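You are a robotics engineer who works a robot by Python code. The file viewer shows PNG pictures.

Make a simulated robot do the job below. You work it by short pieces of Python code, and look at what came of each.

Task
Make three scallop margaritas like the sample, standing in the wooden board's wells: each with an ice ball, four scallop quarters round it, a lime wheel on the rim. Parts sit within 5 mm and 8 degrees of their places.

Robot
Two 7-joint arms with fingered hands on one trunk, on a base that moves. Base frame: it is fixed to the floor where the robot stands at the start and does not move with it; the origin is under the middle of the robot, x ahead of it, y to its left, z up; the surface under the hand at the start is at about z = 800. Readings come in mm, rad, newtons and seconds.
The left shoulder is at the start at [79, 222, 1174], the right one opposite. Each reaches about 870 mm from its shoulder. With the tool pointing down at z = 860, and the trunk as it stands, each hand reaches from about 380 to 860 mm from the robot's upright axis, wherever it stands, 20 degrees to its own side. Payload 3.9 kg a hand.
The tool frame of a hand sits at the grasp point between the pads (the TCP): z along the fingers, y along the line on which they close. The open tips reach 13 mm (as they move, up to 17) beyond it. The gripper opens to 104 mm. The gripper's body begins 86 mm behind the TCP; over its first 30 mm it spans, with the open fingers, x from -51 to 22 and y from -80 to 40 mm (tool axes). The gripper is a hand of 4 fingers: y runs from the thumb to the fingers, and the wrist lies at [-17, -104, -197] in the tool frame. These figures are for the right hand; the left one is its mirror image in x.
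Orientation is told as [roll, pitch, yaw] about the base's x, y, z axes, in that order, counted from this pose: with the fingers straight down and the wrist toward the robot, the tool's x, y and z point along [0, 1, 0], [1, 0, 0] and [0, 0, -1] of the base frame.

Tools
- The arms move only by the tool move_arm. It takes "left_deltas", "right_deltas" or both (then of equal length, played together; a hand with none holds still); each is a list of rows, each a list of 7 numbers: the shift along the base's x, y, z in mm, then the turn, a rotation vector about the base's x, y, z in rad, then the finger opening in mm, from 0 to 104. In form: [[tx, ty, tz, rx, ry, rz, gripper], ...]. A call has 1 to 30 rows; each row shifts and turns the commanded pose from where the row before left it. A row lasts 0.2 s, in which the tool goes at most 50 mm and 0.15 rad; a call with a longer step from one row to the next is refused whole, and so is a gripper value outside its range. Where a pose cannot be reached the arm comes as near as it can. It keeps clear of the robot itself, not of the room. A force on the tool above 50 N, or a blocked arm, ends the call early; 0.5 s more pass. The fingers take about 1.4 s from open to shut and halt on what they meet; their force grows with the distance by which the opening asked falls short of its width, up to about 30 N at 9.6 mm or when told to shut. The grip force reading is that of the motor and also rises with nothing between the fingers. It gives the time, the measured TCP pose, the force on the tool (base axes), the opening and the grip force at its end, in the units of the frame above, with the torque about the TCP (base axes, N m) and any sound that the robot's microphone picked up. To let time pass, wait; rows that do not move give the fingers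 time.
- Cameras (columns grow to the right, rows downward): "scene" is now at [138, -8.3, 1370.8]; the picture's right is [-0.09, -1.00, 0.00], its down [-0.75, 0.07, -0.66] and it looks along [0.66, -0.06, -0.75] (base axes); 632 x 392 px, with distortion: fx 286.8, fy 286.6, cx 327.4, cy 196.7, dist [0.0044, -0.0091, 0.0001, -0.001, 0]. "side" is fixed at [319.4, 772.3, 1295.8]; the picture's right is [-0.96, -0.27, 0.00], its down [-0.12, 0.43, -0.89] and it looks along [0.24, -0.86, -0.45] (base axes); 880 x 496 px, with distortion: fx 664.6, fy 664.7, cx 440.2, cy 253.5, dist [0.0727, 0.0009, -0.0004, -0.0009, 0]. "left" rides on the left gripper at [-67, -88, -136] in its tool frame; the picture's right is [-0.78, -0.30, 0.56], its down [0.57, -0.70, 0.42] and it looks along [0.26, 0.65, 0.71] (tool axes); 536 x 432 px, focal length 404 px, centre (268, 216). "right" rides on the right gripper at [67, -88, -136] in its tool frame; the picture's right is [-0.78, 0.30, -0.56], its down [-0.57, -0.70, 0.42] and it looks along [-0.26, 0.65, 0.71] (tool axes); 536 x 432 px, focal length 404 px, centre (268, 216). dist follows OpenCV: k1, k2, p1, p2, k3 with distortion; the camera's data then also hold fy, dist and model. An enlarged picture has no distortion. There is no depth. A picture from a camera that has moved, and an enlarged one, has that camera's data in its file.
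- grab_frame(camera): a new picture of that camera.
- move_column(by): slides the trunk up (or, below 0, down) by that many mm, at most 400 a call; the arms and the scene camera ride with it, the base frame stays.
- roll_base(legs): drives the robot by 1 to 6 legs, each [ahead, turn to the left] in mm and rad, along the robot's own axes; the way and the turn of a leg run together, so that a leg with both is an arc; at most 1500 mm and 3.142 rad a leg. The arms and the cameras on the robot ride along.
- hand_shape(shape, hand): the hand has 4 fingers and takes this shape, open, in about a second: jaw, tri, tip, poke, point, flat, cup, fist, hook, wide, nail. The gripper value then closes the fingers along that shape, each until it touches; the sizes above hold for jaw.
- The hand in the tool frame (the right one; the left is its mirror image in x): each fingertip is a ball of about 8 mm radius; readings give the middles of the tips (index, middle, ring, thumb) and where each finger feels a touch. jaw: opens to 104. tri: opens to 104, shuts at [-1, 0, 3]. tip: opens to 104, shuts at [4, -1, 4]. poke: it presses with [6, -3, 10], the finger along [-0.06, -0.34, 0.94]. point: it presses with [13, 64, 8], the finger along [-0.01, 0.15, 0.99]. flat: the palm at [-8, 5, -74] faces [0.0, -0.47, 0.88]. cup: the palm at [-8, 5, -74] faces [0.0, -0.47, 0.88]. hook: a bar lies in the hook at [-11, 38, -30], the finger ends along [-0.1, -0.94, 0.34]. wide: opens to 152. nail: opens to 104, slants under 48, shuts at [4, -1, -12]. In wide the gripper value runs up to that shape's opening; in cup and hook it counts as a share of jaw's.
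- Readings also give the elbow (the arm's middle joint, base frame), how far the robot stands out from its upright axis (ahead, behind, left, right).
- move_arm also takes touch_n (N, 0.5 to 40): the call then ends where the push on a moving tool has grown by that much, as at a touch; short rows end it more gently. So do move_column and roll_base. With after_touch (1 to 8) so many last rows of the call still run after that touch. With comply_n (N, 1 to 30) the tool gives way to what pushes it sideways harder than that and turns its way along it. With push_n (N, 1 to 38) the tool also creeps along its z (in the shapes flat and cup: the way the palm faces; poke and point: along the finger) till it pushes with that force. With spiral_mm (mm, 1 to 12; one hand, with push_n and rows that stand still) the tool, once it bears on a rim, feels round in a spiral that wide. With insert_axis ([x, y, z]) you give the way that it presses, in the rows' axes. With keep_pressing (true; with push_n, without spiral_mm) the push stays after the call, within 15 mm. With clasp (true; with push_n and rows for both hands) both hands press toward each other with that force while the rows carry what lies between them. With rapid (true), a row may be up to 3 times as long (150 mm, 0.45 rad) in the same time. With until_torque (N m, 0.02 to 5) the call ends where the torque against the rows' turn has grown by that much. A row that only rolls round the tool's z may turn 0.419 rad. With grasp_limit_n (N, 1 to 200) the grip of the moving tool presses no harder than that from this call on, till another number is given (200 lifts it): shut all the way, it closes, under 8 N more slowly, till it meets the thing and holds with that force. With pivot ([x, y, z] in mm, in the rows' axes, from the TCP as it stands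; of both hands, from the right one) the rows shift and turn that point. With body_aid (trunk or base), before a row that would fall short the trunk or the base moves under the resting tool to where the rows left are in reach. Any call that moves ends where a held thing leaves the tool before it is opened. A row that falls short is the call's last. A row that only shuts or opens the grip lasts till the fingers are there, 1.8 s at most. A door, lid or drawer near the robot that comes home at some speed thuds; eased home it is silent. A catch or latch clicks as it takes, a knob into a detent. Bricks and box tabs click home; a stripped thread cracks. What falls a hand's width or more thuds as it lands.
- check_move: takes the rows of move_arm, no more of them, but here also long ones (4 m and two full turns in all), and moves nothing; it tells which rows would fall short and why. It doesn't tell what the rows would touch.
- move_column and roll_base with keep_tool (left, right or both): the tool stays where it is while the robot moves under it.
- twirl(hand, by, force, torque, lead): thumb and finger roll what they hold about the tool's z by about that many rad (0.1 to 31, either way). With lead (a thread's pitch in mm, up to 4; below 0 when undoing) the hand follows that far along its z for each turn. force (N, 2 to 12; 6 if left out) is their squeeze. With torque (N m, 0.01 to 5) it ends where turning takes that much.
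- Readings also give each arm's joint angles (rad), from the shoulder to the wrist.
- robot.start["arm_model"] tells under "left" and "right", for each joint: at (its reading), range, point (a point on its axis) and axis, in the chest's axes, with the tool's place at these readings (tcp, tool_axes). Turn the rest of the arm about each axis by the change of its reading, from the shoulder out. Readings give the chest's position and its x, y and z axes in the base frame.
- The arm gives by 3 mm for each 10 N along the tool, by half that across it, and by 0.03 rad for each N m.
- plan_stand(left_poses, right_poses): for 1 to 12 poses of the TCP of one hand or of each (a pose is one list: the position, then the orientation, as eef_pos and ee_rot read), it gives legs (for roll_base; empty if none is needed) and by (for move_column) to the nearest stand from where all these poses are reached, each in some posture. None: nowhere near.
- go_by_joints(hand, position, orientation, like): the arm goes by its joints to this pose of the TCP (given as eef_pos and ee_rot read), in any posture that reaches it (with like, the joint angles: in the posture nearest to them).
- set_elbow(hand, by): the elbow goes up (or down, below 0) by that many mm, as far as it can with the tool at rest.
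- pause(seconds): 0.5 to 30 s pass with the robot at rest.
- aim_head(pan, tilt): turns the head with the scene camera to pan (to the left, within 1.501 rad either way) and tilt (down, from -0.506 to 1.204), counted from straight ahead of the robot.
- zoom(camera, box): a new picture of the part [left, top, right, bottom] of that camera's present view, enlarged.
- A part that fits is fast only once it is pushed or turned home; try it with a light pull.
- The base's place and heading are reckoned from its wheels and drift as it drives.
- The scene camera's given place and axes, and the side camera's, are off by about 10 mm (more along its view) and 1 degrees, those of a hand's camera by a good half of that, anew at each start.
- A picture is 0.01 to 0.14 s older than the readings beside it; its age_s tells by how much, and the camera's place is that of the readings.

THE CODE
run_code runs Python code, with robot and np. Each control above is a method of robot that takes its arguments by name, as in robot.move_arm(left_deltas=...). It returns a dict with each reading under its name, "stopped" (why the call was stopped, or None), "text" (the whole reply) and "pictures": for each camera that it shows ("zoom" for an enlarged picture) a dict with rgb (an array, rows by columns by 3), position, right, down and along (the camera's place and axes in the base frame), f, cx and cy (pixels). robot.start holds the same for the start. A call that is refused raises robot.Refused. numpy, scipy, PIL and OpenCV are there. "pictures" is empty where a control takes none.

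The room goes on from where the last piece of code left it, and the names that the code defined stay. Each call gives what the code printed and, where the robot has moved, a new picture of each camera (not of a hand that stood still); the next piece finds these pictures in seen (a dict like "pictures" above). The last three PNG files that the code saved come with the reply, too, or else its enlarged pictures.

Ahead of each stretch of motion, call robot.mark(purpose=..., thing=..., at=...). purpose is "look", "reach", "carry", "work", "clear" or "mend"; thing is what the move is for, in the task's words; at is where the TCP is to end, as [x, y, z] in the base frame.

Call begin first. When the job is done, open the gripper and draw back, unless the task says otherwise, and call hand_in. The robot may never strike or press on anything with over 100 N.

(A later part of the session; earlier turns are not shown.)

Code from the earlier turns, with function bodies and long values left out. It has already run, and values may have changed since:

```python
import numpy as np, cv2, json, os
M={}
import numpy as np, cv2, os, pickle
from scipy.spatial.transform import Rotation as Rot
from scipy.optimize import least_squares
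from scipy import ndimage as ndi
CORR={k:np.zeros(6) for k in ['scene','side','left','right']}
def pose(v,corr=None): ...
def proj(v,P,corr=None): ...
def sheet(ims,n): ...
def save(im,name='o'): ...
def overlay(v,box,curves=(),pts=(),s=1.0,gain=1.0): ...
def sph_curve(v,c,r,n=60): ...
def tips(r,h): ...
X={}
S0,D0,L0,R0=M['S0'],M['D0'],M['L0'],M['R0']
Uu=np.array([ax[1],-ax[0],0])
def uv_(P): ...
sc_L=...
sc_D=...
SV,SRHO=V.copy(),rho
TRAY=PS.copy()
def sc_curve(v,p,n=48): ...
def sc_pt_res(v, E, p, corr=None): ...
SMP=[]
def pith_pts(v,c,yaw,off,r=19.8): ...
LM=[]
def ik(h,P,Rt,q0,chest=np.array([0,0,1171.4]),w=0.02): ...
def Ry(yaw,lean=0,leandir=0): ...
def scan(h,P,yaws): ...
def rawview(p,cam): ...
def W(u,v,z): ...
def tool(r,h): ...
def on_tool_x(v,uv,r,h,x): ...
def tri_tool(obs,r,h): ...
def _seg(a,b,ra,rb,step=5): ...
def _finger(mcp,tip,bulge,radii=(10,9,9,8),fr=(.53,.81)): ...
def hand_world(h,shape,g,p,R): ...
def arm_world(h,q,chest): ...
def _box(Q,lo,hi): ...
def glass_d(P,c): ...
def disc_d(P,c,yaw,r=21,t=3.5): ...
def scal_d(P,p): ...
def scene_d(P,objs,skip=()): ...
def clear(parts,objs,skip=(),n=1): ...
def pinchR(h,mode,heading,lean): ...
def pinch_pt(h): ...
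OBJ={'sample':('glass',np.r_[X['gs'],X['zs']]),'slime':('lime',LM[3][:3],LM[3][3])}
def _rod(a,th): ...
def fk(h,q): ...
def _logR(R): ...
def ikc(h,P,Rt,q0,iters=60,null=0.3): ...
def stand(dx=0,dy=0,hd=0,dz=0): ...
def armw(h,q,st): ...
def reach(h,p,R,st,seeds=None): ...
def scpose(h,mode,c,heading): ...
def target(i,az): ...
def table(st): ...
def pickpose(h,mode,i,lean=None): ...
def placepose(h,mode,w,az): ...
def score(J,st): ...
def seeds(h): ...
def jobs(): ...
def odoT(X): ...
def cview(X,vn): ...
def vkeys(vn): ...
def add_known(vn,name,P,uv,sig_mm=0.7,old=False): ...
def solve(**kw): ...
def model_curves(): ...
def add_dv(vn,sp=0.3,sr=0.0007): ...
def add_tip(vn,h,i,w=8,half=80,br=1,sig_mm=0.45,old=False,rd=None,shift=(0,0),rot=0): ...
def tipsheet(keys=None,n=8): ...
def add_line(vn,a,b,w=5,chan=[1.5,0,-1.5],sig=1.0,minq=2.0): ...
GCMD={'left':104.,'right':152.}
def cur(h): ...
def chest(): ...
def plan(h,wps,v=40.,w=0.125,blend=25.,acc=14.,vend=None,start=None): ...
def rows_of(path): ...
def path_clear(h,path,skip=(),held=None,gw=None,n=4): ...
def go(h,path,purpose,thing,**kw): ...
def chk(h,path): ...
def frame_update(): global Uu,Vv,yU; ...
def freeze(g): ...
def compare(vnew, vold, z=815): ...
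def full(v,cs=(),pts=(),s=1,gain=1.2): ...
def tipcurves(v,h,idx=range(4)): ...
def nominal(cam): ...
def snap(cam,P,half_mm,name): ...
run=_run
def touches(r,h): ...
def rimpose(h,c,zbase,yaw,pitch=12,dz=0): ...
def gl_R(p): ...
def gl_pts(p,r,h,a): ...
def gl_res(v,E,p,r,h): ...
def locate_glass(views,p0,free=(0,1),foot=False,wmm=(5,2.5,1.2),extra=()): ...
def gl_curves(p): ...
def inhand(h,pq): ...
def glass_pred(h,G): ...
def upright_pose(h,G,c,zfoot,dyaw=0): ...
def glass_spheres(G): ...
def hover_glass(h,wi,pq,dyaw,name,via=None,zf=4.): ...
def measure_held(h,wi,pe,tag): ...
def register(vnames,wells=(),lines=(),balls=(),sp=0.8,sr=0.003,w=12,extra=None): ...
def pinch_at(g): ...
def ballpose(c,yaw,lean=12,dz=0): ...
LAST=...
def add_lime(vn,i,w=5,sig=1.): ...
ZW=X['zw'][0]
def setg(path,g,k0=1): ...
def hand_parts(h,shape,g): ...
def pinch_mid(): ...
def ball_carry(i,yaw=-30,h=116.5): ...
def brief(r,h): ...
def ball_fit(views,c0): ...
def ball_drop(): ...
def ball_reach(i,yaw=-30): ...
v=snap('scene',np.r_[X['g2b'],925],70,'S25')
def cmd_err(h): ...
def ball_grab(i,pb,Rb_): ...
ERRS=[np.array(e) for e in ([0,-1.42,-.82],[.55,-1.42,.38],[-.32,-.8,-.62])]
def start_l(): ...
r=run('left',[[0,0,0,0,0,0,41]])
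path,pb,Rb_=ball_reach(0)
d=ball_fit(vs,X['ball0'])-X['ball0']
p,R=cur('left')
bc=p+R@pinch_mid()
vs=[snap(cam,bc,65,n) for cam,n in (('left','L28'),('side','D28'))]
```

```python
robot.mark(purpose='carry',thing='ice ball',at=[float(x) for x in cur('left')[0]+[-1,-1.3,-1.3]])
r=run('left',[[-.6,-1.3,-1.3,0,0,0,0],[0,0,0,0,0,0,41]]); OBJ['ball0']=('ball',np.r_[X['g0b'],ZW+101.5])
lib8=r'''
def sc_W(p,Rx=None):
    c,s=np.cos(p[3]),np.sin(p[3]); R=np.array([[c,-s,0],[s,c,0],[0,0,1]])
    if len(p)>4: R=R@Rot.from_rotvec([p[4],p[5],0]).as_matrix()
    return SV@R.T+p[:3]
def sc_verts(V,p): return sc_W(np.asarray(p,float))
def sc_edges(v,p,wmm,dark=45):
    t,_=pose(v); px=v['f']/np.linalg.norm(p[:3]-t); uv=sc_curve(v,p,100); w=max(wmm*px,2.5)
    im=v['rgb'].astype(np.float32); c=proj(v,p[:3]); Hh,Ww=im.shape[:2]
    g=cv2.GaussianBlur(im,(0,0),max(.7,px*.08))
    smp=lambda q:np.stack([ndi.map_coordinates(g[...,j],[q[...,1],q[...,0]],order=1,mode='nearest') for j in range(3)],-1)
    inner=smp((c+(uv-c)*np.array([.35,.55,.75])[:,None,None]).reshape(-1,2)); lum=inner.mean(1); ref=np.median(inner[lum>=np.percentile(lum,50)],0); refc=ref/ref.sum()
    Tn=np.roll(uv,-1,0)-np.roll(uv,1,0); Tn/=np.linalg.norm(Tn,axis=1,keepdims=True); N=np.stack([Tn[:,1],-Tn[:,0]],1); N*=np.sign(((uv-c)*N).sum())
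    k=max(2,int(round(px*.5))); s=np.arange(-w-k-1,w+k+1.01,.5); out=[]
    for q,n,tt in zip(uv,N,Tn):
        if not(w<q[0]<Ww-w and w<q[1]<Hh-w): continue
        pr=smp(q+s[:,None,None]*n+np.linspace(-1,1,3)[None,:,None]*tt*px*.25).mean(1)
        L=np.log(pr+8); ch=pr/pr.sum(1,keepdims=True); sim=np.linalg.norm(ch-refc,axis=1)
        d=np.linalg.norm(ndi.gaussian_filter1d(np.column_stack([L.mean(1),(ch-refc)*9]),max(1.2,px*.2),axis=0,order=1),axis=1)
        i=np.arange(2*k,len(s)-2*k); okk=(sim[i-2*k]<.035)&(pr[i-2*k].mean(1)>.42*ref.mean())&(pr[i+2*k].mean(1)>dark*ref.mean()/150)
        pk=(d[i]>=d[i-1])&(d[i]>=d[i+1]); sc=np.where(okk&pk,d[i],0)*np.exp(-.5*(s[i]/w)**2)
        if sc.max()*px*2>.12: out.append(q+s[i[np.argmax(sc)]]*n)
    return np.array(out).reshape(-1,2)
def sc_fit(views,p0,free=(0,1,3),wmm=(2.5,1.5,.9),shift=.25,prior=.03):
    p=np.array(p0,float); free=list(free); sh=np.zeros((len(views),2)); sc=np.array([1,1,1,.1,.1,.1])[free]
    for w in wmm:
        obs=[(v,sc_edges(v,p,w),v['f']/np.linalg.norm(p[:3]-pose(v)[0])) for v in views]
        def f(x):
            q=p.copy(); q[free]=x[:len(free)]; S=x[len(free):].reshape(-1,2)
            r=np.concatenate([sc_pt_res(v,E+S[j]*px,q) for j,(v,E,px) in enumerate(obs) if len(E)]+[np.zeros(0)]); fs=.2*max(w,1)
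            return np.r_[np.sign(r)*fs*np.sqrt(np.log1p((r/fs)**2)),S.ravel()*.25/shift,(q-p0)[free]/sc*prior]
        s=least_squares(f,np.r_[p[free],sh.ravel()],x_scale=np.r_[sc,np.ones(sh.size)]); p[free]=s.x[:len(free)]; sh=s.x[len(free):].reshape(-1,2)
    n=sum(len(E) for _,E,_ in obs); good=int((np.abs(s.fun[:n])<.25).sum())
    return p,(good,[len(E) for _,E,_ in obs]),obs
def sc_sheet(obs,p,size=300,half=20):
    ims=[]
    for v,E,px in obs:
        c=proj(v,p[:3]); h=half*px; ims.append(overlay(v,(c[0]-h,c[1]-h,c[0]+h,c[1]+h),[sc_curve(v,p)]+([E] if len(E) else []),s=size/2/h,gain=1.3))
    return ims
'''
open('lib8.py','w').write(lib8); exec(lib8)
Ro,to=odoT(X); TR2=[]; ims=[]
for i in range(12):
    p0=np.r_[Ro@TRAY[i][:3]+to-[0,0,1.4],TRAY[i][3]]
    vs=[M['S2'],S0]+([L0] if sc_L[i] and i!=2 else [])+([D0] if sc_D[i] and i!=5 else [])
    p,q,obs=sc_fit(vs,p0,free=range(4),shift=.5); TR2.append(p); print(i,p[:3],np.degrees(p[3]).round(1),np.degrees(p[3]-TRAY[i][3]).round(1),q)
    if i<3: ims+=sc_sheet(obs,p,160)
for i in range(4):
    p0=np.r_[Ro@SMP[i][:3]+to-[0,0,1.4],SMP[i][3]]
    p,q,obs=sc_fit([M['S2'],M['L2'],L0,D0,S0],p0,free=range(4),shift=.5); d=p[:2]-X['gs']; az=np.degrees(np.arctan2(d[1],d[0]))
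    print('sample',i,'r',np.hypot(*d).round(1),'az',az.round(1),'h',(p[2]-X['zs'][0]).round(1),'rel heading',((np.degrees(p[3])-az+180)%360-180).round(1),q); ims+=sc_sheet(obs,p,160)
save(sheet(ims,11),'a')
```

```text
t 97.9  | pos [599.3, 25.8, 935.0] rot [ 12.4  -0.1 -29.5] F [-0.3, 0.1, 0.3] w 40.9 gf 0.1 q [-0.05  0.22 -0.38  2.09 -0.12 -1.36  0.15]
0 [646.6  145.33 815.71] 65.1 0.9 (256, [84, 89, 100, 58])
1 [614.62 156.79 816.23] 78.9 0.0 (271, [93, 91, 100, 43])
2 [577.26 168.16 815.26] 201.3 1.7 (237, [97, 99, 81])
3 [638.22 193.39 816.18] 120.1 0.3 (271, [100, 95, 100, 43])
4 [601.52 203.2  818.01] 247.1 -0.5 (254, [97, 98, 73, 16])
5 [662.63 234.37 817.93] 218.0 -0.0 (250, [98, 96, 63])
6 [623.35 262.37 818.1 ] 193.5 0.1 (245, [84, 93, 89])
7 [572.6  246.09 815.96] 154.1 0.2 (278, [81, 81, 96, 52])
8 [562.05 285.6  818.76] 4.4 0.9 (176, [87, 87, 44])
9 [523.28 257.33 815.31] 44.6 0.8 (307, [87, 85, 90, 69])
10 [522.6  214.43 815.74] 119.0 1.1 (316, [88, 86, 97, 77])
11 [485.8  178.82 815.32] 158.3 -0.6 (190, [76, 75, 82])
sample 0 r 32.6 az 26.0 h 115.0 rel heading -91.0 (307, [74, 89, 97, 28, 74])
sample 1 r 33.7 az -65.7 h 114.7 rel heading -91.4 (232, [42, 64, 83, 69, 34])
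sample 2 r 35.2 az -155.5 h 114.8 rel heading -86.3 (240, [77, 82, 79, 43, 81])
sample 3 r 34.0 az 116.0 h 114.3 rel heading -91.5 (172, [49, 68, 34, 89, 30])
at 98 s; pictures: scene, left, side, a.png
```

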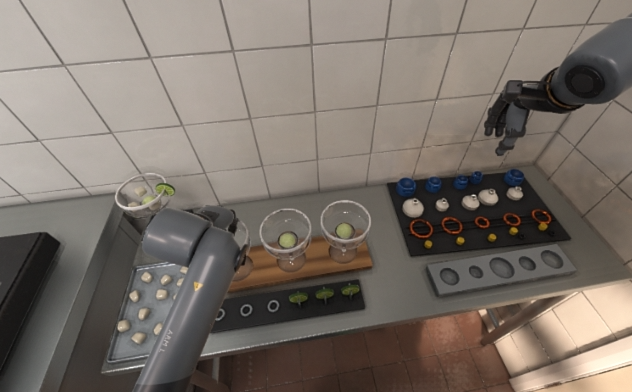

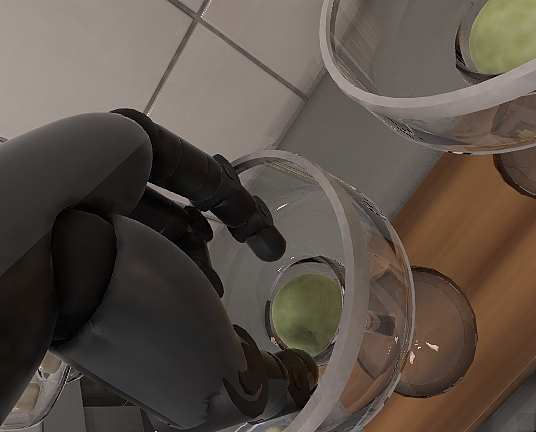

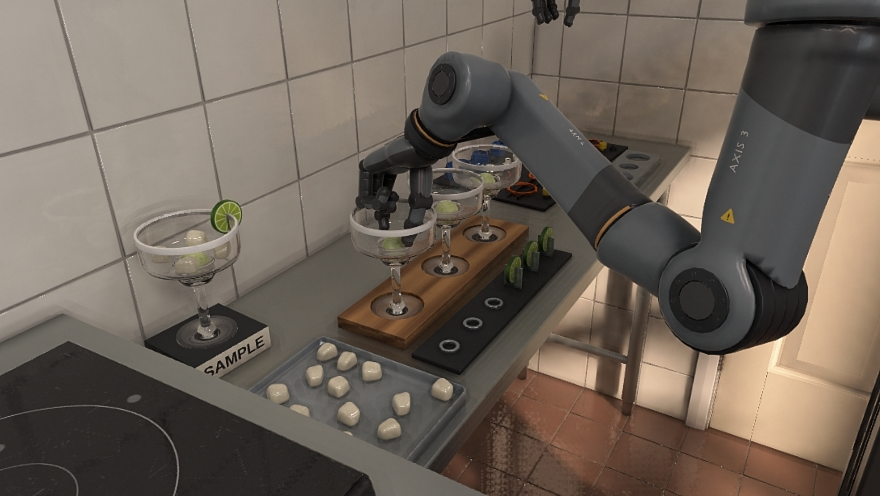

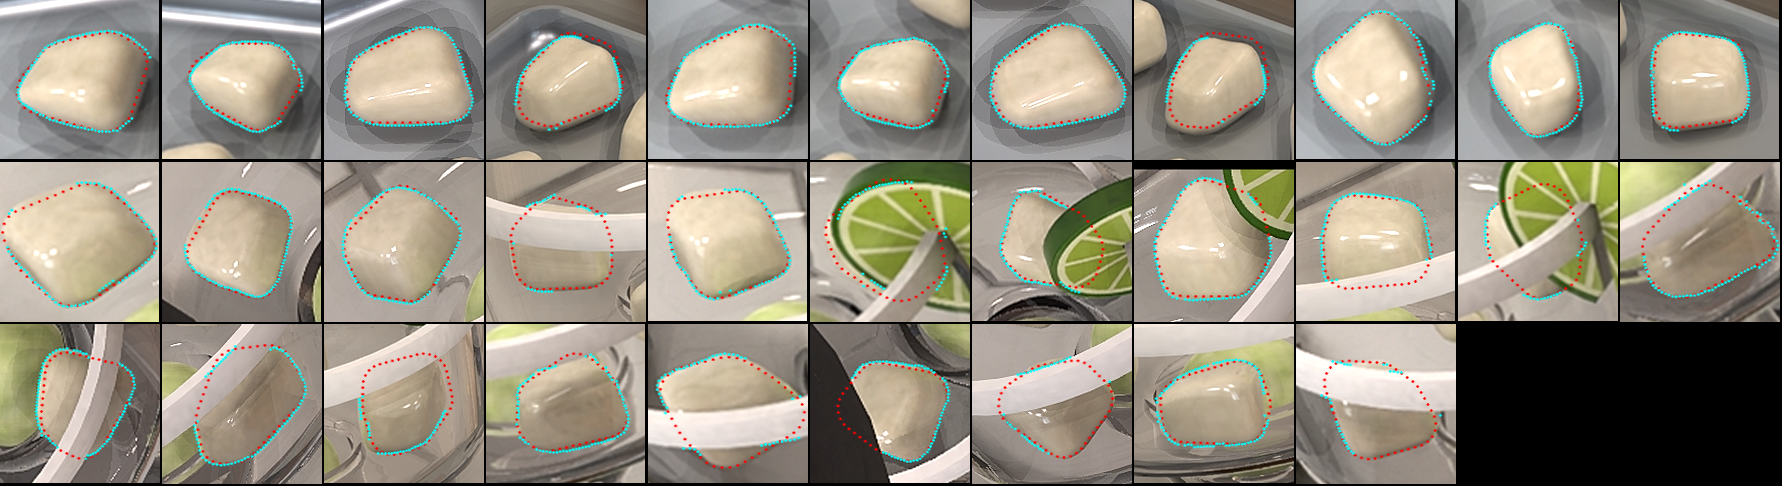

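```python
P=np.array([np.r_[Ro@TRAY[i][:3]+to-[0,0,1.5],TRAY[i][3]] for i in range(12)]); zc=P[:,2].mean(); P[:,2]=zc; V0=SV.copy()
for rep in range(2):
    OB=[]
    for i in range(12):
        for v in [M['S2'],S0]+([L0] if sc_L[i] and i!=2 else [])+([D0] if sc_D[i] and i!=5 else []):
            OB.append((i,v,sc_edges(v,P[i],1.8 if rep==0 else 1.1)[::2]))
    def f(x):
        global SV,SRHO
        SV=x[:24].reshape(8,3); SRHO=x[24]; Q=x[26:].reshape(12,3)
        r=np.concatenate([sc_pt_res(v,E,np.r_[Q[i,:2],x[25],Q[i,2]]) for i,v,E in OB]); fs=.3
        return np.r_[np.sign(r)*fs*np.sqrt(np.log1p((r/fs)**2)),(SV-V0).ravel()*.4,(SV.mean(0)-V0.mean(0))*30,(Q[:,2]-TRAY[:,3]).mean()*300]
    s=least_squares(f,np.r_[SV.ravel(),SRHO,zc,P[:,[0,1,3]].ravel()],max_nfev=12); f(s.x); zc=s.x[25]; P[:,[0,1,3]]=s.x[26:].reshape(12,3); P[:,2]=zc
    print(zc,SRHO,np.median(np.abs(s.fun)))
SV=SV.copy(); print(SV); print(np.column_stack([P[:,:3],np.degrees(P[:,3]),uv_(P)]))
TRAY1=P.copy()
for i in range(4):
    p0=np.r_[Ro@SMP[i][:3]+to-[0,0,1.4],SMP[i][3]]
    p,q,obs=sc_fit([[M['S2'],M['L2'],L0,S0,D0],[M['L2'],L0,D0],[M['L2'],L0,D0,S0],[M['S2'],M['L2'],L0,D0]][i],p0,free=range(4),shift=.7); d=p[:2]-X['gs']; az=np.degrees(np.arctan2(d[1],d[0]))
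    print('sample',i,'r',np.hypot(*d).round(1),'az',az.round(1),'h',(p[2]-X['zs'][0]).round(1),'rel heading',((np.degrees(p[3])-az+180)%360-180).round(1),'abs',np.degrees(p[3]).round(1),q)
```

```text
814.5114819547935 5.694929520949925 0.12127453783210398
814.5238628325471 5.695913609906027 0.12608189289000446
[[-5.56 -5.05 -3.5 ]
 [-5.03 -4.03  2.99]
 [-6.3   4.66 -2.49]
 [-5.22  4.55  4.39]
 [ 6.04 -2.62 -4.16]
 [ 4.27 -2.46  1.42]
 [ 6.22  1.49 -2.92]
 [ 5.19  3.35  3.35]]
[[ 647.34  145.28  814.52   63.94   19.87  131.62]
 [ 615.61  156.79  814.52   78.73  -13.71  135.06]
 [ 577.75  168.03  814.52  200.7   -53.17  136.74]
 [ 639.33  193.55  814.52  119.7     0.34  176.49]
 [ 603.91  203.97  814.52  247.12  -36.55  177.97]
 [ 665.2   235.47  814.52  217.97   15.22  223.44]
 [ 625.72  263.6   814.52  193.71  -29.92  241.11]
 [ 573.38  246.23  814.52  153.95  -76.45  211.52]
 [ 564.34  287.35  814.52    4.05  -95.24  249.2 ]
 [ 523.61  257.52  814.52   44.87 -127.47  210.35]
 [ 523.13  214.52  814.52  117.7  -117.47  168.53]
 [ 486.13  178.67  814.52  156.89 -144.62  124.74]]
sample 0 r 33.6 az 25.4 h 114.5 rel heading -91.0 abs 294.4 (355, [85, 100, 98, 78, 48])
sample 1 r 33.7 az -65.4 h 114.6 rel heading -92.0 abs 202.6 (194, [64, 83, 67])
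sample 2 r 36.0 az -155.9 h 115.9 rel heading -90.3 abs 113.8 (194, [82, 72, 38, 74])
sample 3 r 34.0 az 116.3 h 114.3 rel heading -90.7 abs 25.6 (198, [49, 69, 37, 87])
at 98 s; pictures: none, as the robot has not moved
```

```python
TRAY=TRAY1.copy()
for i in range(12): OBJ['s%d'%i]=('scal',TRAY[i].copy())
OBJ['slime']=('lime',Ro@LM[3][:3]+to-[0,0,1.4],LM[3][3]); OBJ['sample']=('glass',np.r_[X['gs'],X['zs']])
SKEW=14.; PM=np.array([-4,-.7,3.7]); RS=33.8; HS=114.5
def pinR(mode,heading,lean): return Ry((heading-180 if mode=='I' else heading)+SKEW,lean,heading-90)
def pickpose(i,mode,lean,p=None,dz=1.6):
    p=TRAY[i] if p is None else p; R=pinR(mode,np.degrees(p[3]),lean); return p[:3]+[0,0,dz]-R@PM,R
def tgt(w,az,r=RS): return np.r_[X['g%db'%w]+r*np.array([np.cos(np.radians(az)),np.sin(np.radians(az))]),ZW+HS,np.radians(az-91)]
st=chest()
print('bowl')
for mode in 'IO':
  for rr in (31,33.8):
    row=[]
    for lean in (10,15,20,25,30):
        p,R=pickpose(0,mode,lean,tgt(1,208,rr),2); parts=hand_world('left','tip',24,p,R); up={k_:a[a[:,2]>p[2]+3] for k_,a in parts.items()}
        row.append((lean,[clear({k_:up[k_]},{'g':OBJ['g1']})[0][0] for k_ in('index','thumb','mid','ring')]))
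    print(mode,rr,row)
for w in range(3):
    print('place',w,[(az,m)+tuple(np.round(reach('left',*pickpose(0,m,20,tgt(w,az)),st,seeds('left'))[1:],2).tolist()) for az,m in ((208,'I'),(298,'I'),(298,'O'),(28,'O'),(118,'I'))])
big={k_:o for k_,o in OBJ.items() if k_[0]!='s' or k_ in('sample','slime')}
for mode,ids in (('I',(0,1,3,10,7,11,5,6,2,4,9)),('O',(8,9,4,2))):
    for i in ids:
        row=[]
        for lean in ((0,5,10,15,20)):
            p,R=pickpose(i,mode,lean); parts=hand_world('left','tip',30,p,R)
            row.append((lean,)+clear(parts,big,['tray','table'])[0][:2])
        p,R=pickpose(i,mode,12); parts=hand_world('left','tip',30,p,R); q,e,m=reach('left',p,R,st,seeds('left'))
        print(mode,i,'m',round(m,2) if e<2 else -e,row,'| nb',[a[:2] for a in clear(parts,{k_:o for k_,o in OBJ.items() if k_[0]=='s'},['tray','table','counter','sample','s%d'%i],2)])
```

```text
bowl
I 31 [(10, [1.0, 0.4, 19.4, 19.3]), (15, [2.3, 2.1, 19.4, 15.7]), (20, [3.4, 3.6, 19.1, 11.2]), (25, [4.3, 4.8, 18.0, 6.1]), (30, [5.0, 5.9, 15.7, 0.5])]
I 33.8 [(10, [-0.7, -1.5, 18.8, 21.2]), (15, [0.7, 0.2, 19.1, 17.7]), (20, [2.0, 1.8, 19.2, 13.3]), (25, [3.1, 2.9, 18.7, 8.3]), (30, [3.8, 4.0, 17.0, 2.6])]
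O 31 [(10, [-0.3, 3.8, 1.0, 9.7]), (15, [1.2, 5.1, 3.2, 11.1]), (20, [2.6, 6.3, 5.5, 12.8]), (25, [3.8, 7.2, 7.8, 14.6]), (30, [4.5, 7.8, 10.0, 16.5])]
O 33.8 [(10, [-2.0, 2.1, 0.6, 10.6]), (15, [-0.5, 3.5, 2.3, 11.7]), (20, [1.0, 4.8, 4.2, 13.1]), (25, [1.9, 5.7, 6.3, 14.7]), (30, [2.6, 6.5, 8.4, 16.3])]
place 0 [(208, 'I', 0.0, 0.45), (298, 'I', 0.0, 0.47), (298, 'O', 0.0, 0.68), (28, 'O', 0.0, 0.4), (118, 'I', 0.0, 0.45)]
place 1 [(208, 'I', 0.0, 0.5), (298, 'I', 0.0, 0.36), (298, 'O', 0.0, 0.83), (28, 'O', 0.0, 0.54), (118, 'I', 0.0, 0.49)]
place 2 [(208, 'I', 0.0, 0.73), (298, 'I', 0.0, 0.23), (298, 'O', 0.0, 0.8), (28, 'O', 0.0, 0.72), (118, 'I', 0.0, 0.49)]
I 0 m 0.64 [(0, 22.7, 'sample'), (5, 10.3, 'sample'), (10, -2.6, 'sample'), (15, -17.5, 'sample'), (20, -32.7, 'sample')] | nb [(11.0, 's3'), (19.9, 's1')]
I 1 m 0.78 [(0, 29.8, 'board'), (5, 29.8, 'board'), (10, 29.8, 'board'), (15, 29.7, 'board'), (20, 24.1, 'sample')] | nb [(4.9, 's3'), (6.9, 's4')]
I 3 m 0.93 [(0, 55.6, 'block'), (5, 52.1, 'block'), (10, 47.0, 'counter'), (15, 38.6, 'counter'), (20, 29.8, 'counter')] | nb [(3.5, 's4'), (7.2, 's0')]
I 10 m 0.58 [(0, 65.1, 'slate'), (5, 60.2, 'counter'), (10, 52.2, 'counter'), (15, 43.9, 'counter'), (20, 35.2, 'counter')] | nb [(4.7, 's9'), (16.8, 's7')]
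I 7 m 0.59 [(0, 46.9, 'counter'), (5, 39.0, 'counter'), (10, 31.5, 'counter'), (15, 23.3, 'counter'), (20, 14.5, 'counter')] | nb [(5.4, 's9'), (12.2, 's4')]
I 11 m 0.36 [(0, 40.1, 'slate'), (5, 40.1, 'slate'), (10, 40.0, 'slate'), (15, 39.9, 'slate'), (20, 39.9, 'slate')] | nb [(12.3, 's10'), (27.4, 's9')]
I 5 m 0.73 [(0, 34.7, 'counter'), (5, 30.2, 'counter'), (10, 26.0, 'counter'), (15, 22.0, 'counter'), (20, 18.4, 'counter')] | nb [(5.4, 's3'), (16.8, 's6')]
I 6 m 0.69 [(0, 10.2, 'counter'), (5, 3.7, 'counter'), (10, -2.3, 'counter'), (15, -8.0, 'counter'), (20, -13.2, 'counter')] | nb [(8.2, 's7'), (20.5, 's5')]
I 2 m 0.58 [(0, -3.2, 'g0'), (5, 9.5, 'g0'), (10, 22.8, 'g0'), (15, 36.3, 'g0'), (20, 39.7, 'slate')] | nb [(2.4, 's4'), (5.9, 's1')]
I 4 m 0.43 [(0, 16.8, 'g0'), (5, 21.9, 'g0'), (10, 24.5, 'g0'), (15, 28.5, 'g0'), (20, 33.6, 'g0')] | nb [(0.9, 's2'), (10.6, 's1')]
I 9 m 0.63 [(0, 35.2, 'hob'), (5, 39.9, 'counter'), (10, 42.5, 'counter'), (15, 44.9, 'counter'), (20, 47.2, 'counter')] | nb [(4.7, 's8'), (6.8, 's10')]
O 8 m 0.61 [(0, 1.8, 'counter'), (5, 9.2, 'counter'), (10, 15.3, 'counter'), (15, 19.2, 'counter'), (20, 23.3, 'counter')] | nb [(6.9, 's9'), (19.6, 's6')]
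O 9 m 0.45 [(0, 51.2, 'counter'), (5, 45.3, 'g0'), (10, 33.3, 'g0'), (15, 22.4, 'g0'), (20, 12.6, 'g0')] | nb [(2.4, 's8'), (6.3, 's10')]
O 4 m 0.88 [(0, 50.6, 'counter'), (5, 49.0, 'counter'), (10, 43.9, 'counter'), (15, 35.3, 'counter'), (20, 26.1, 'counter')] | nb [(-1.0, 's2'), (11.2, 's1')]
O 2 m 0.57 [(0, 35.1, 'board'), (5, 38.6, 'slate'), (10, 39.4, 'slate'), (15, 29.2, 'counter'), (20, 14.9, 'counter')] | nb [(2.6, 's4'), (6.4, 's1')]
at 98 s; pictures: none, as the robot has not moved
```

```python
lib9=r'''
def start_l():
    e=cmd_err('left'); ERRS.append(e); p,R=cur('left'); return p-.8*(e-np.mean(ERRS,0)),R
def midR(Ra,Rb,s): return Rot.from_rotvec(Rot.from_matrix(Rb@Ra.T).as_rotvec()*s).as_matrix()@Ra
def yaw_of(R): return np.degrees(np.arctan2(R[1,1],R[0,1]))
def blendR(Ra,Rb,s):
    """interpolate with the yaw kept inside the left wrist's range"""
    ya,yb=[(yaw_of(R)+220)%360-220 for R in (Ra,Rb)]; Z=lambda y:Rot.from_euler('z',y,degrees=True).as_matrix()
    return Z(ya+(yb-ya)*s)@midR(Z(-ya)@Ra,Z(-yb)@Rb,s)
def path_clear(h,path,skip=(),held=None,gw=None,n=4,first=0):
    st=chest(); q=np.array(LAST[h+'_joint angles']); worst={}
    for j,(a,b) in enumerate(zip(path[:-1],path[1:])):
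        q,e,m=ikc(h,(b[0]-st[0])@st[1],st[1].T@b[1],q,14,0.03)
        if j<first: continue
        for s in (.33,.66,1):
            p=a[0]+(b[0]-a[0])*s; R=midR(a[1],b[1],s)
            parts=hand_world(h,LAST[h+'_shape'],gw or b[2],p,R)
            if s==1: parts.update(armw(h,q,st))
            res=clear(parts,OBJ,skip,6)
            if held is not None: res+=clear({'held':np.hstack([held[:,:3]@R.T+p,held[:,3:]])},OBJ,skip,4)
            for d,kx,lab in res:
                kk=(kx,lab=='held')
                if kk not in worst or d<worst[kk][0]: worst[kk]=(d,kx,lab,j)
    return sorted(worst.values())[:n]
def vet(path,skip=(),held=None,gw=None,lim=1.5,first=0):
    c=path_clear('left',path,skip,held,gw,5,first); rows=rows_of(path); t=robot.check_move(left_deltas=rows[:30])['text']
    print('  rows',len(rows),c,t.split('\n')[0][:300]); assert t.startswith('every') and c[0][0]>lim and len(rows)<=30,'not clear'
def sc_reach(i,mode,lean,inward=None,zt=1003,via=None,g=30,hover=24):
    p,R=start_l(); pp,Rp=pickpose(i,mode,lean); out=p+[0,0,52]+(0 if inward is None else inward*6)
    top=np.r_[pp[:2],zt] if via is None else np.r_[via,zt]
    a=np.r_[out[:2]+(top[:2]-out[:2])*.15,zt]
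    mid=np.r_[top[:2]+(out[:2]-top[:2])*.12,zt]
    wps=([] if inward is None else [(p+[0,0,14]+inward*4,R,None)])+[(out,R,None),(a,blendR(R,Rp,.12),None),((a+mid)/2,blendR(R,Rp,.5),None),(mid,blendR(R,Rp,.88),None),(np.r_[pp[:2],pp[2]+110],Rp,None),(pp+[0,0,hover],Rp,None)]
    return setg(plan('left',wps,v=47,w=.142,acc=13,blend=30,vend=11,start=(p,R)),g,4)
def sc_look(i,tag,p0=None,show=True,cams=('left','scene','side'),wmm=(2.5,1.5,.9)):
    p0=TRAY[i] if p0 is None else p0; vs=[snap(c,p0[:3],24,c[:2]+tag) for c in cams]
    p,q,obs=sc_fit(vs[:1],p0,shift=.01,wmm=wmm); print('  hand cam: d',(p-p0)[:2],'dyaw',np.degrees(p[3]-p0[3]).round(1),q)
    ims=sc_sheet(obs,p)
    for v in vs[1:]:
        p2,q2,o2=sc_fit([v],p0,shift=.01,wmm=wmm); ims+=sc_sheet(o2,p2)
        if q2[0]>35: print('  ',v['cam'],'d',(p2-p0)[:2],'dyaw',np.degrees(p2[3]-p0[3]).round(1),q2)
    return p,q,ims
def sc_grab(i,mode,lean,ps,g=30,force=3.5):
    pp,Rp=pickpose(i,mode,lean,ps); path=setg(plan('left',[(pp,Rp,g)],v=12,acc=6,start=start_l()),g)
    go('left',path,'reach','scallop quarter'); p,R=cur('left'); hd=np.array([np.cos(ps[3]),np.sin(ps[3]),0]); d=p+R@PM-ps[:3]
    off=np.array([d@hd,np.cross(hd,d)[2],d[2]]); print('  pinch offset along, across, up',off); return off
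def sc_close(force=3.5):
    r=run('left',[[0,0,0,0,0,0,0]],grasp_limit_n=force); touches(r,'left')
def sc_inhand(ps):
    p,R=cur('left'); Rs=Rot.from_euler('z',ps[3]).as_matrix(); return R.T@(ps[:3]-p),R.T@Rs
def sc_placepose(H,w,az,dl,dz=0,dr=0):
    t=tgt(w,az,33.5-7.5*np.radians(dl)+dr); Rs=Rot.from_euler('z',t[3]).as_matrix()@Rot.from_rotvec([np.radians(dl),0,0]).as_matrix()
    low=(SV@Rs.T)[:,2].min()-SV[:,2].min(); R=Rs@H[1].T
    return t[:3]+[0,0,dz-min(low,0)]-R@H[0],R
def sc_carry(H,w,az,dl,zt=1003,dz=3.5,via=None):
    p,R=start_l(); pp,Rp=sc_placepose(H,w,az,dl,dz); inw=-np.array([np.cos(np.radians(az)),np.sin(np.radians(az)),0]); e=pp+inw*7
    s0=p[:2] if via is None else np.array(via,float)
    a=np.r_[s0+(e[:2]-s0)*.1,zt]; b=np.r_[e[:2]+(s0-e[:2])*.12,zt+3]
    wps=[(p+[0,0,45],R,0),(np.r_[s0,zt-50],R,0),(a,blendR(R,Rp,.12),0),((a+b)/2+[0,0,4],blendR(R,Rp,.5),0),(b,blendR(R,Rp,.9),0),(e+[0,0,48],Rp,0),(pp+inw*4+[0,0,16],Rp,0),(pp,Rp,0)]
    GCMD['left']=0.; return [(a_,b_,0.) for a_,b_,_ in plan('left',wps,v=45,w=.14,acc=11,blend=26,vend=6.5,start=(p,R))]
def held_spheres(H): return np.hstack([H[0]+SV@H[1].T,np.full((8,1),5.4)])
def sc_pred(H):
    p,R=cur('left'); Rs=R@H[1]; yaw=np.arctan2(Rs[1,0],Rs[0,0]); rv=Rot.from_matrix(Rot.from_euler('z',-yaw).as_matrix()@Rs).as_rotvec()
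    return np.r_[p+R@H[0],yaw,rv[:2]]
def sc_rel(p,w,az,c=None):
    c=X['g%db'%w] if c is None else c; d=p[:2]-c[:2]; t=np.array([np.cos(np.radians(az)),np.sin(np.radians(az))])
    return 'radial %.1f tangential %.1f h %.1f heading err %.1f'%(d@t,t[0]*d[1]-t[1]*d[0],p[2]-ZW,(np.degrees(p[3])-(az-91)+180)%360-180)
'''
open('lib9.py','w').write(lib9); exec(lib9)
path=sc_reach(8,'O',18); vet(path,['ball0'])
go('left',path,'reach','scallop quarter')
ps,q,ims=sc_look(8,'30'); save(sheet(ims,3),'a'); print(LAST['left_fingertips'])
```

```text
rows 14 [(3.4, 'g0', 'index', 0), (14.9, 's8', 'thumb', 13), (19.6, 's9', 'thumb', 13), (21.6, 'counter', 'ring', 12), (25.7, 'tray', 'thumb', 13)] every row is in reach
t 101.2  | pos [563.1, 291.4, 844.9] rot [17.4 -3.8 17. ] F [-0.4, 0.5, 0.6] w 29.9 gf 0.0 q [-0.4   0.23 -0.04  1.95 -0.46 -1.14  0.67]
   miss [-0.8  1.4  0. ] [-0.2  0.5 -0.4]
  hand cam: d [-0.17 -1.99] dyaw -5.8 (70, [81])
[[-9.0, 21.8, 3.7], [11.2, -3.6, -46.9], [29.0, -7.8, -54.2], [0.2, -22.5, 2.3]]
at 101 s; pictures: scene, left, side, a.png
```

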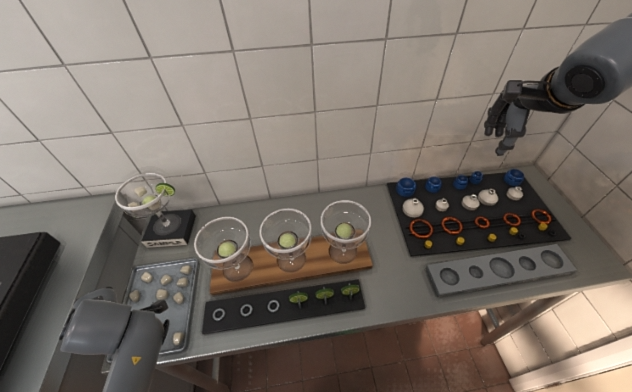

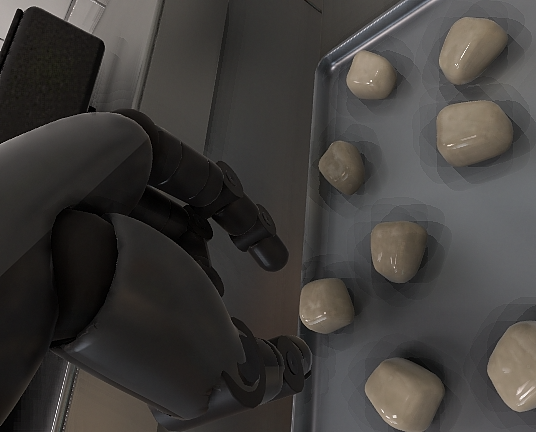

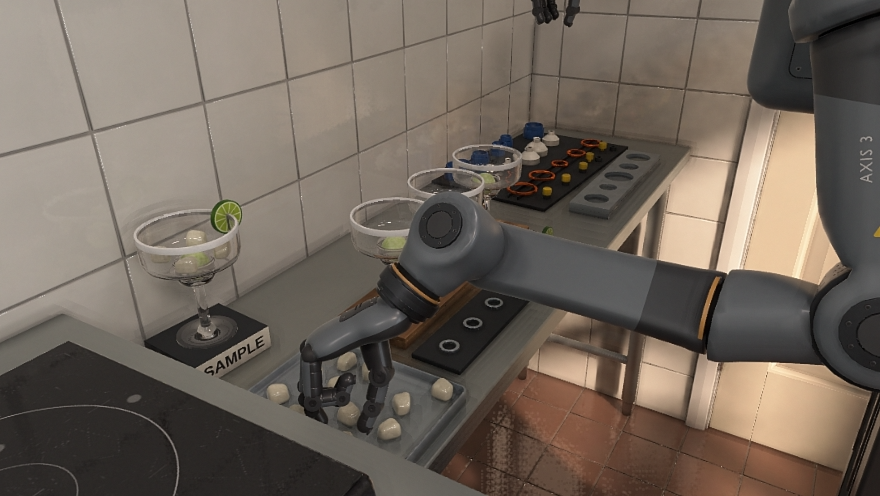

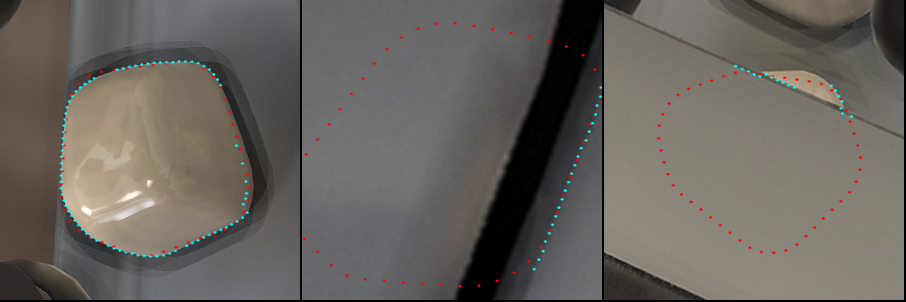

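```python
lib10=r'''
import itertools
MON=[m for d in (5,6) for m in itertools.product(range(d+1),repeat=3) if sum(m)==d]
def _basis(n):
    pw=[np.stack([n[:,j]**k for k in range(7)],1) for j in range(3)]
    return np.stack([pw[0][:,a]*pw[1][:,b]*pw[2][:,c] for a,b,c in MON],1)
_r=np.random.default_rng(1).normal(size=(4000,3)); _r/=np.linalg.norm(_r,axis=1,keepdims=True)
_Q=np.linalg.inv(np.linalg.qr(_basis(_r)/np.sqrt(4000))[1])
def basis(n): return _basis(n)@_Q
SH=np.zeros(len(MON))
def sc_R(p):
    c,s=np.cos(p[3]),np.sin(p[3]); R=np.array([[c,-s,0],[s,c,0],[0,0,1]])
    return R@Rot.from_rotvec([p[4],p[5],0]).as_matrix() if len(p)>4 else R
_TH=np.linspace(0,2*np.pi,120,endpoint=False); _N2=np.stack([np.cos(_TH),np.sin(_TH)],1)
def sc_frame(v,p,corr=None):
    t,R=pose(v,corr); c=p[:3]-t; D=np.linalg.norm(c); e=c/D; a=np.cross(e,R[:,1]); a/=np.linalg.norm(a); b=np.cross(e,a)
    n=((_N2[:,:1]*a+_N2[:,1:]*b)-e*12/D); n=n/np.linalg.norm(n,axis=1,keepdims=True)@sc_R(p)
    h=(n@SV.T).max(1)+SRHO+basis(n)@SH
    return t,R,D,e,a,b,n,h/np.sqrt(1-(12/D)**2)*(1)+0
def sc_pt_res(v,E,p,corr=None,jac=False):
    t,R,D,e,a,b,n,h=sc_frame(v,np.asarray(p,float),corr)
    d=np.stack([(E[:,0]-v['cx'])/v['f'],(E[:,1]-v['cy'])/v['f'],np.ones(len(E))],1)@R.T
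    q=np.stack([d@a,d@b],1)/(d@e)[:,None]*D; m=q@_N2.T-h
    return (m.max(1),n[m.argmax(1)]) if jac else m.max(1)
def sc_curve(v,p,n=48):
    t,R,D,e,a,b,nn,h=sc_frame(v,np.asarray(p,float)); ph=np.linspace(0,2*np.pi,n,endpoint=False); U=np.stack([np.cos(ph),np.sin(ph)],1); c=U@_N2.T
    r=np.where(c>.3,h/np.maximum(c,.3),1e9).min(1); return proj(v,p[:3]+r[:,None]*(U[:,:1]*a+U[:,1:]*b))
'''
open('lib10.py','w').write(lib10); exec(lib10)
SCOBS=[]   # (scallop key, view, group, edge points)
SCP={i:TRAY[i].copy() for i in range(12)}; ZC=814.5
def add_scobs(key,v,group,wmm=(2.5,1.5,.9),minn=40):
    p,q,obs=sc_fit([v],SCP[key],shift=.01,wmm=wmm,prior=.15)
    E=obs[0][1]
    if len(E)>=minn: E=E[np.abs(sc_pt_res(v,E,p))<.9]; SCOBS.append((key,v,group,E))
    return p,q,obs
for i in range(12):
    for v,gname in [(M['S2'],'S2'),(S0,'S0')]+([(L0,'L0')] if sc_L[i] and i!=2 else [])+([(D0,'D0')] if sc_D[i] and i!=5 else []): add_scobs(i,v,gname)
ims=[]
for i in (8,7,9,6,5,4,3):
    v=snap('left',TRAY[i][:3],22,'le30_%d'%i); p,q,obs=add_scobs(i,v,'le30'); print(i,(p-TRAY[i])[:2],np.degrees(p[3]-TRAY[i][3]).round(1),q)
GDV={}
def fit_shape(iters=8,verbose=True):
    global SH,ZC
    keys=sorted({o[0] for o in SCOBS},key=str); groups=sorted({o[2] for o in SCOBS}); nS=len(SH)
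    for g in groups: GDV.setdefault(g,np.zeros(7))
    ik_={k_:nS+1+3*j for j,k_ in enumerate(keys)}; ig={g:nS+1+3*len(keys)+7*j for j,g in enumerate(groups)}; n=nS+1+3*len(keys)+7*len(groups)
    gs=np.array([.5,.5,.5,.0015,.0015,.0015,.2])
    for it in range(iters):
        H=np.zeros((n,n)); g_=np.zeros(n); allr=[]
        for key,v,gn,E in SCOBS:
            p=SCP[key].copy(); p[2]=ZC; base=CORR[v['cam']]+v.get('dv',0); corr=base+GDV[gn][:6]
            r,nn=sc_pt_res(v,E,p,corr,True); cols=[-basis(nn)]; idx=list(range(nS))
            for j,e,ix in ((2,.02,nS),(0,.02,ik_[key]),(1,.02,ik_[key]+1),(3,.002,ik_[key]+2)):
                q=p.copy(); q[j]+=e; cols.append(((sc_pt_res(v,E,q,corr)-r)/e)[:,None]); idx.append(ix)
            for j in range(6):
                c2=corr.copy(); e=gs[j]*.04; c2[j]+=e; cols.append(((sc_pt_res(v,E,p,c2)-r)/e)[:,None]); idx.append(ig[gn]+j)
            cols.append(-np.ones((len(E),1))); idx.append(ig[gn]+6); r=r-GDV[gn][6]
            J=np.hstack(cols); sg=.45 if gn[:2]=='le' else .8; w=1/(1+(r/.25)**2)/sg**2
            H[np.ix_(idx,idx)]+=J.T@(J*w[:,None]); g_[idx]+=J.T@(w*r); allr.append((gn,r))
        H[range(nS),range(nS)]+=1/.25**2; g_[:nS]+=SH/.25**2; H[nS,nS]+=1/.3**2; g_[nS]+=(ZC-814.5)/.3**2
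        for gn in groups: a=np.arange(ig[gn],ig[gn]+7); H[a,a]+=1/gs**2; g_[a]+=GDV[gn]/gs**2
        tk=[k_ for k_ in keys if isinstance(k_,int)]
        for j,(o,wt) in enumerate(((0,1/.1**2),(1,1/.1**2))): pass
        a=[ik_[k_]+2 for k_ in tk]; m=np.mean([SCP[k_][3]-TRAY1[k_][3] for k_ in tk]); H[np.ix_(a,a)]+=1/len(a)**2/.001**2; g_[a]+=m/len(a)/.001**2
        B1=basis(_r).T@_r/4000; H[:nS,:nS]+=B1@B1.T/.02**2; g_[:nS]+=B1@(B1.T@SH)/.02**2
        d=-np.linalg.solve(H+np.eye(n)*1e-3,g_); SH=SH+d[:nS]; ZC+=d[nS]
        for k_ in keys: SCP[k_][[0,1,3]]+=d[ik_[k_]:ik_[k_]+3]; SCP[k_][2]=ZC
        for gn in groups: GDV[gn]=GDV[gn]+d[ig[gn]:ig[gn]+7]
    if verbose:
        print('ZC',ZC,'SH rms',np.linalg.norm(SH).round(2))
        for gn in groups[-6:]: print(gn,GDV[gn][:3],np.degrees(GDV[gn][3:6]),GDV[gn][6].round(2),'med',np.median(np.abs(np.concatenate([r for a,r in allr if a==gn]))).round(3))
        print([(k_,(SCP[k_]-TRAY1[k_])[:2].round(1).tolist(),float(np.degrees(SCP[k_][3]-TRAY1[k_][3]).round(1))) for k_ in tk])
fit_shape()
for key,v,gn,E in SCOBS:
    if gn=='le30':
        v=dict(v,dv=GDV[gn][:6]); p,q,obs=sc_fit([v],SCP[key],shift=.01); print(key,(p-SCP[key])[:2],np.degrees(p[3]-SCP[key][3]).round(1),q); ims+=sc_sheet(obs,SCP[key],260,17)
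save(sheet(ims,7),'a')
```

```text
8 [-0.2  -2.29] -3.0 (74, [80])
7 [-0.21 -2.05] -1.8 (74, [85])
9 [-0.31 -1.87] -0.3 (50, [59])
6 [-0.61 -2.4 ] -0.0 (90, [92])
5 [-0.89 -2.  ] -1.2 (84, [86])
4 [-0.44 -1.88] -0.5 (92, [92])
3 [-0.62 -1.73] 2.2 (83, [87])
ZC 814.4609836938887 SH rms 0.21
D0 [0.04 0.08 0.02] [0.03 0.03 0.07] 0.02 med 0.09
L0 [ 0.27 -0.17  0.19] [ 0.04  0.05 -0.02] 0.01 med 0.076
S0 [ 0.19  0.09 -0.01] [ 0.02  0.05 -0.02] -0.03 med 0.096
S2 [0.16 0.01 0.04] [ 0.04  0.04 -0.04] -0.03 med 0.09
le30 [-0.74  0.12  0.13] [-0.01 -0.08  0.02] 0.02 med 0.075
[(0, [0.1, -0.8], 0.8), (1, [0.1, -0.9], 0.7), (10, [0.1, -0.9], -0.7), (11, [0.1, -0.8], 0.3), (2, [0.2, -0.9], 0.4), (3, [0.2, -0.8], -0.1), (4, [0.2, -0.8], -0.4), (5, [0.3, -0.9], 0.3), (6, [0.2, -0.9], -0.1), (7, [0.2, -0.8], 0.6), (8, [0.2, -0.9], -1.6), (9, [0.0, -0.6], -0.3)]
8 [-0.02 -0.08] -0.9 (76, [79])
7 [ 0.03 -0.02] 0.1 (72, [85])
9 [-0.08  0.1 ] 0.1 (55, [62])
6 [ 0.   -0.03] 0.0 (91, [93])
5 [0.03 0.04] 0.2 (86, [88])
4 [-0.01  0.  ] -0.1 (92, [92])
3 [0.01 0.02] -0.2 (86, [87])
at 101 s; pictures: a.png
```

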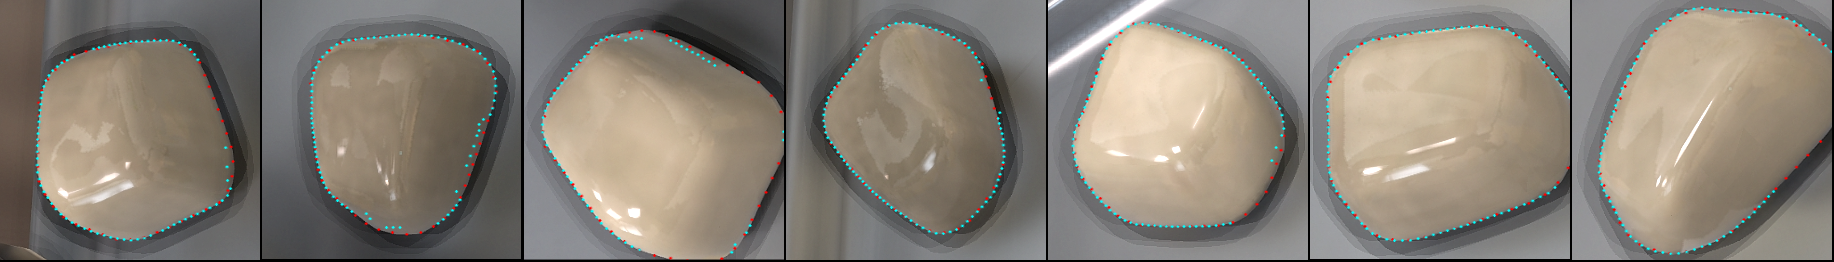

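```python
sh=np.mean([SCP[i]-TRAY1[i] for i in range(12)],0); sh[3]=0; sh[2]=0
for i in range(12): TRAY[i]=SCP[i]-sh; OBJ['s%d'%i]=('scal',TRAY[i].copy())
def hand_offset(items,sp=1.5,sr=.002,wmm=(2.5,1.2,.8)):
    """items: (view, scallop pose). World shift and turn (about the TCP) to add to the hand's reading."""
    pt=cur('left')[0]; x=np.zeros(6); sc=np.array([sp]*3+[sr]*3)
    def corr(v,x):
        t0,R0_=pose(v,np.zeros(6)); t,R=pose(v,CORR['left']); Rx=Rot.from_rotvec(x[3:]).as_matrix()
        return np.r_[(pt+Rx@(t-pt)+x[:3]-t0)@R0_,Rot.from_matrix(R0_.T@Rx@R).as_rotvec()]
    for w in wmm:
        obs=[]
        for v,p in items:
            v['dv']=corr(v,x)-CORR['left']; E=sc_edges(v,p,w)
            if len(E)>20: obs.append((v,p,E[::2]))
        def f(y):
            r=np.concatenate([sc_pt_res(v,E,p,corr(v,y[:6]*sc))-y[6]*.05 for v,p,E in obs]); fs=.15*max(1,w)
            return np.r_[np.sign(r)*fs*np.sqrt(np.log1p((r/fs)**2))/.3,y]
        s=least_squares(f,np.r_[x/sc,0]); x=s.x[:6]*sc
    for v,p in items: v['dv']=corr(v,x)-CORR['left']
    sd=np.sqrt(np.diag(np.linalg.inv(s.jac.T@s.jac)))[:3]*sp
    return x,sd,len(obs)
its=[(M['le30_%d'%i],TRAY[i]) for i in (8,7,9,6,5,4,3)]
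print(hand_offset(its)); print(hand_offset(its[:1])); print(hand_offset(its[1:2])); print(hand_offset(its[:3]))
v=snap('side',cur('left')[0],40,'D30b'); v2=snap('left',cur('left')[0],50,'L30b')
save(sheet([full(v,tipcurves(v,'left',(0,3))+[sc_curve(v,TRAY[i]) for i in (7,9,4)],gain=1.5),full(v2,tipcurves(v2,'left',(0,3)),gain=1.8)],2),'a')
```

```text
(array([-0.15,  1.62,  0.65,  0.  , -0.  ,  0.  ]), array([0.08, 0.09, 0.13]), 7)
(array([-0.13,  1.74,  0.58,  0.  , -0.  ,  0.  ]), array([0.3 , 0.63, 0.67]), 1)
(array([-0.19,  1.62,  0.65,  0.  ,  0.  , -0.  ]), array([0.43, 0.46, 0.75]), 1)
(array([-0.1 ,  1.72,  0.5 ,  0.  , -0.  ,  0.  ]), array([0.12, 0.19, 0.26]), 3)
at 101 s; pictures: a.png
```

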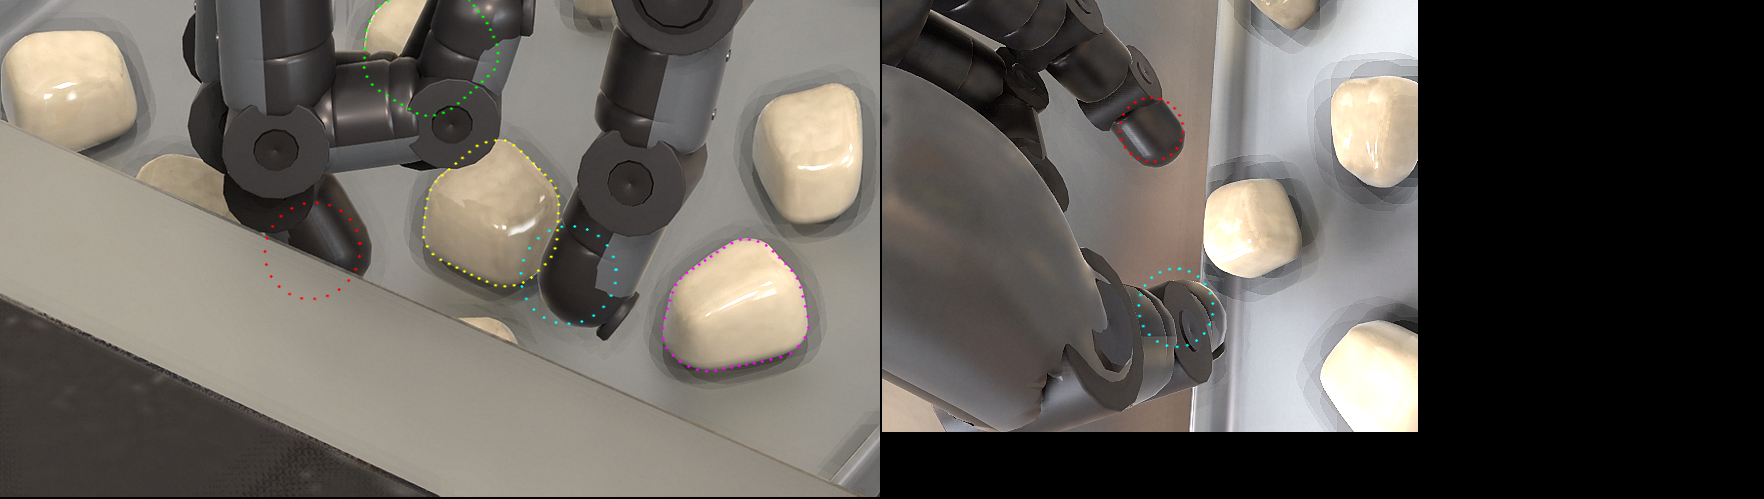

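```python
PM=np.array([-4,-1.8,3.7]); OFF=np.array([-.15,1.65,.6])
def sc_grab(i,mode,lean,g=30,dz=1.6):
    ps=TRAY[i]; pp,Rp=pickpose(i,mode,lean,ps,dz); path=setg(plan('left',[(pp-OFF,Rp,g)],v=12,acc=6,start=start_l()),g)
    go('left',path,'reach','scallop quarter'); p,R=cur('left'); hd=np.array([np.cos(ps[3]),np.sin(ps[3]),0]); d=p+OFF+R@PM-ps[:3]
    off=np.array([d@hd,np.cross(hd,d)[2],d[2]]); print('  pinch offset along, across, up',off); return off
def sc_held(i,tag):
    p0=TRAY[i]-np.r_[OFF,0]; v=snap('left',p0[:3],24,'le'+tag)
    p,q,obs=sc_fit([v],p0,shift=.01,wmm=(4,2.5,1.5,.9),prior=.03); H=sc_inhand(p); t=np.array(LAST['left_fingertips']); ax=H[1][:,0]
    print('  moved by',(p-p0)[:2],'turned',np.degrees(p[3]-p0[3]).round(1),q,'in hand',H[0])
    ims=sc_sheet(obs,p)
    for cam in ('side','scene'):
        v=snap(cam,p0[:3],24,cam[:2]+tag); pw=p+np.r_[OFF,0]; p2,q2,o2=sc_fit([v],pw,shift=.01); ims+=sc_sheet(o2,pw)
        if q2[0]>35: print('  ',cam,(p2-pw)[:2],np.degrees(p2[3]-p[3]).round(1),q2)
    return H,p,q,ims
off=sc_grab(8,'O',18)
if abs(off[1])<2 and abs(off[0])<3 and off[2]<3.5:
    sc_close(); H,ph,q,ims=sc_held(8,'31'); save(sheet(ims,3),'a')
```

```text
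t 102.3  | pos [564.7, 288.4, 819.9] rot [17.5 -4.5 15.8] F [-0.3, -0.5, 0.6] w 29.9 gf 0.0 q [-0.4   0.22 -0.05  1.87 -0.49 -1.06  0.71]
   miss [-0.4 -0.3 -0.4] [ 0.1 -0.2 -0. ]
  pinch offset along, across, up [-0.43 -0.23  1.18]
t 103.6  | pos [564.7, 288.8, 820.4] rot [17.5 -4.5 15.8] F [-0.5, 0.1, 0.4] w 15.9 gf 3.4 q [-0.4   0.22 -0.05  1.87 -0.49 -1.06  0.71]
   tips [[-8.1, 16.4, 4.1], [11.3, -2.5, -50.5], [30.2, -7.0, -58.4], [0.3, -17.2, 3.5]] ['left_touch: [[-6.3, 10.9, 5.5], -, -, [-1.3, -9.6, 4.8]]']
  moved by [0.01 0.43] turned -7.2 (45, [54]) in hand [-4.38 -1.44  5.38]
at 104 s; pictures: scene, left, side, a.png
```

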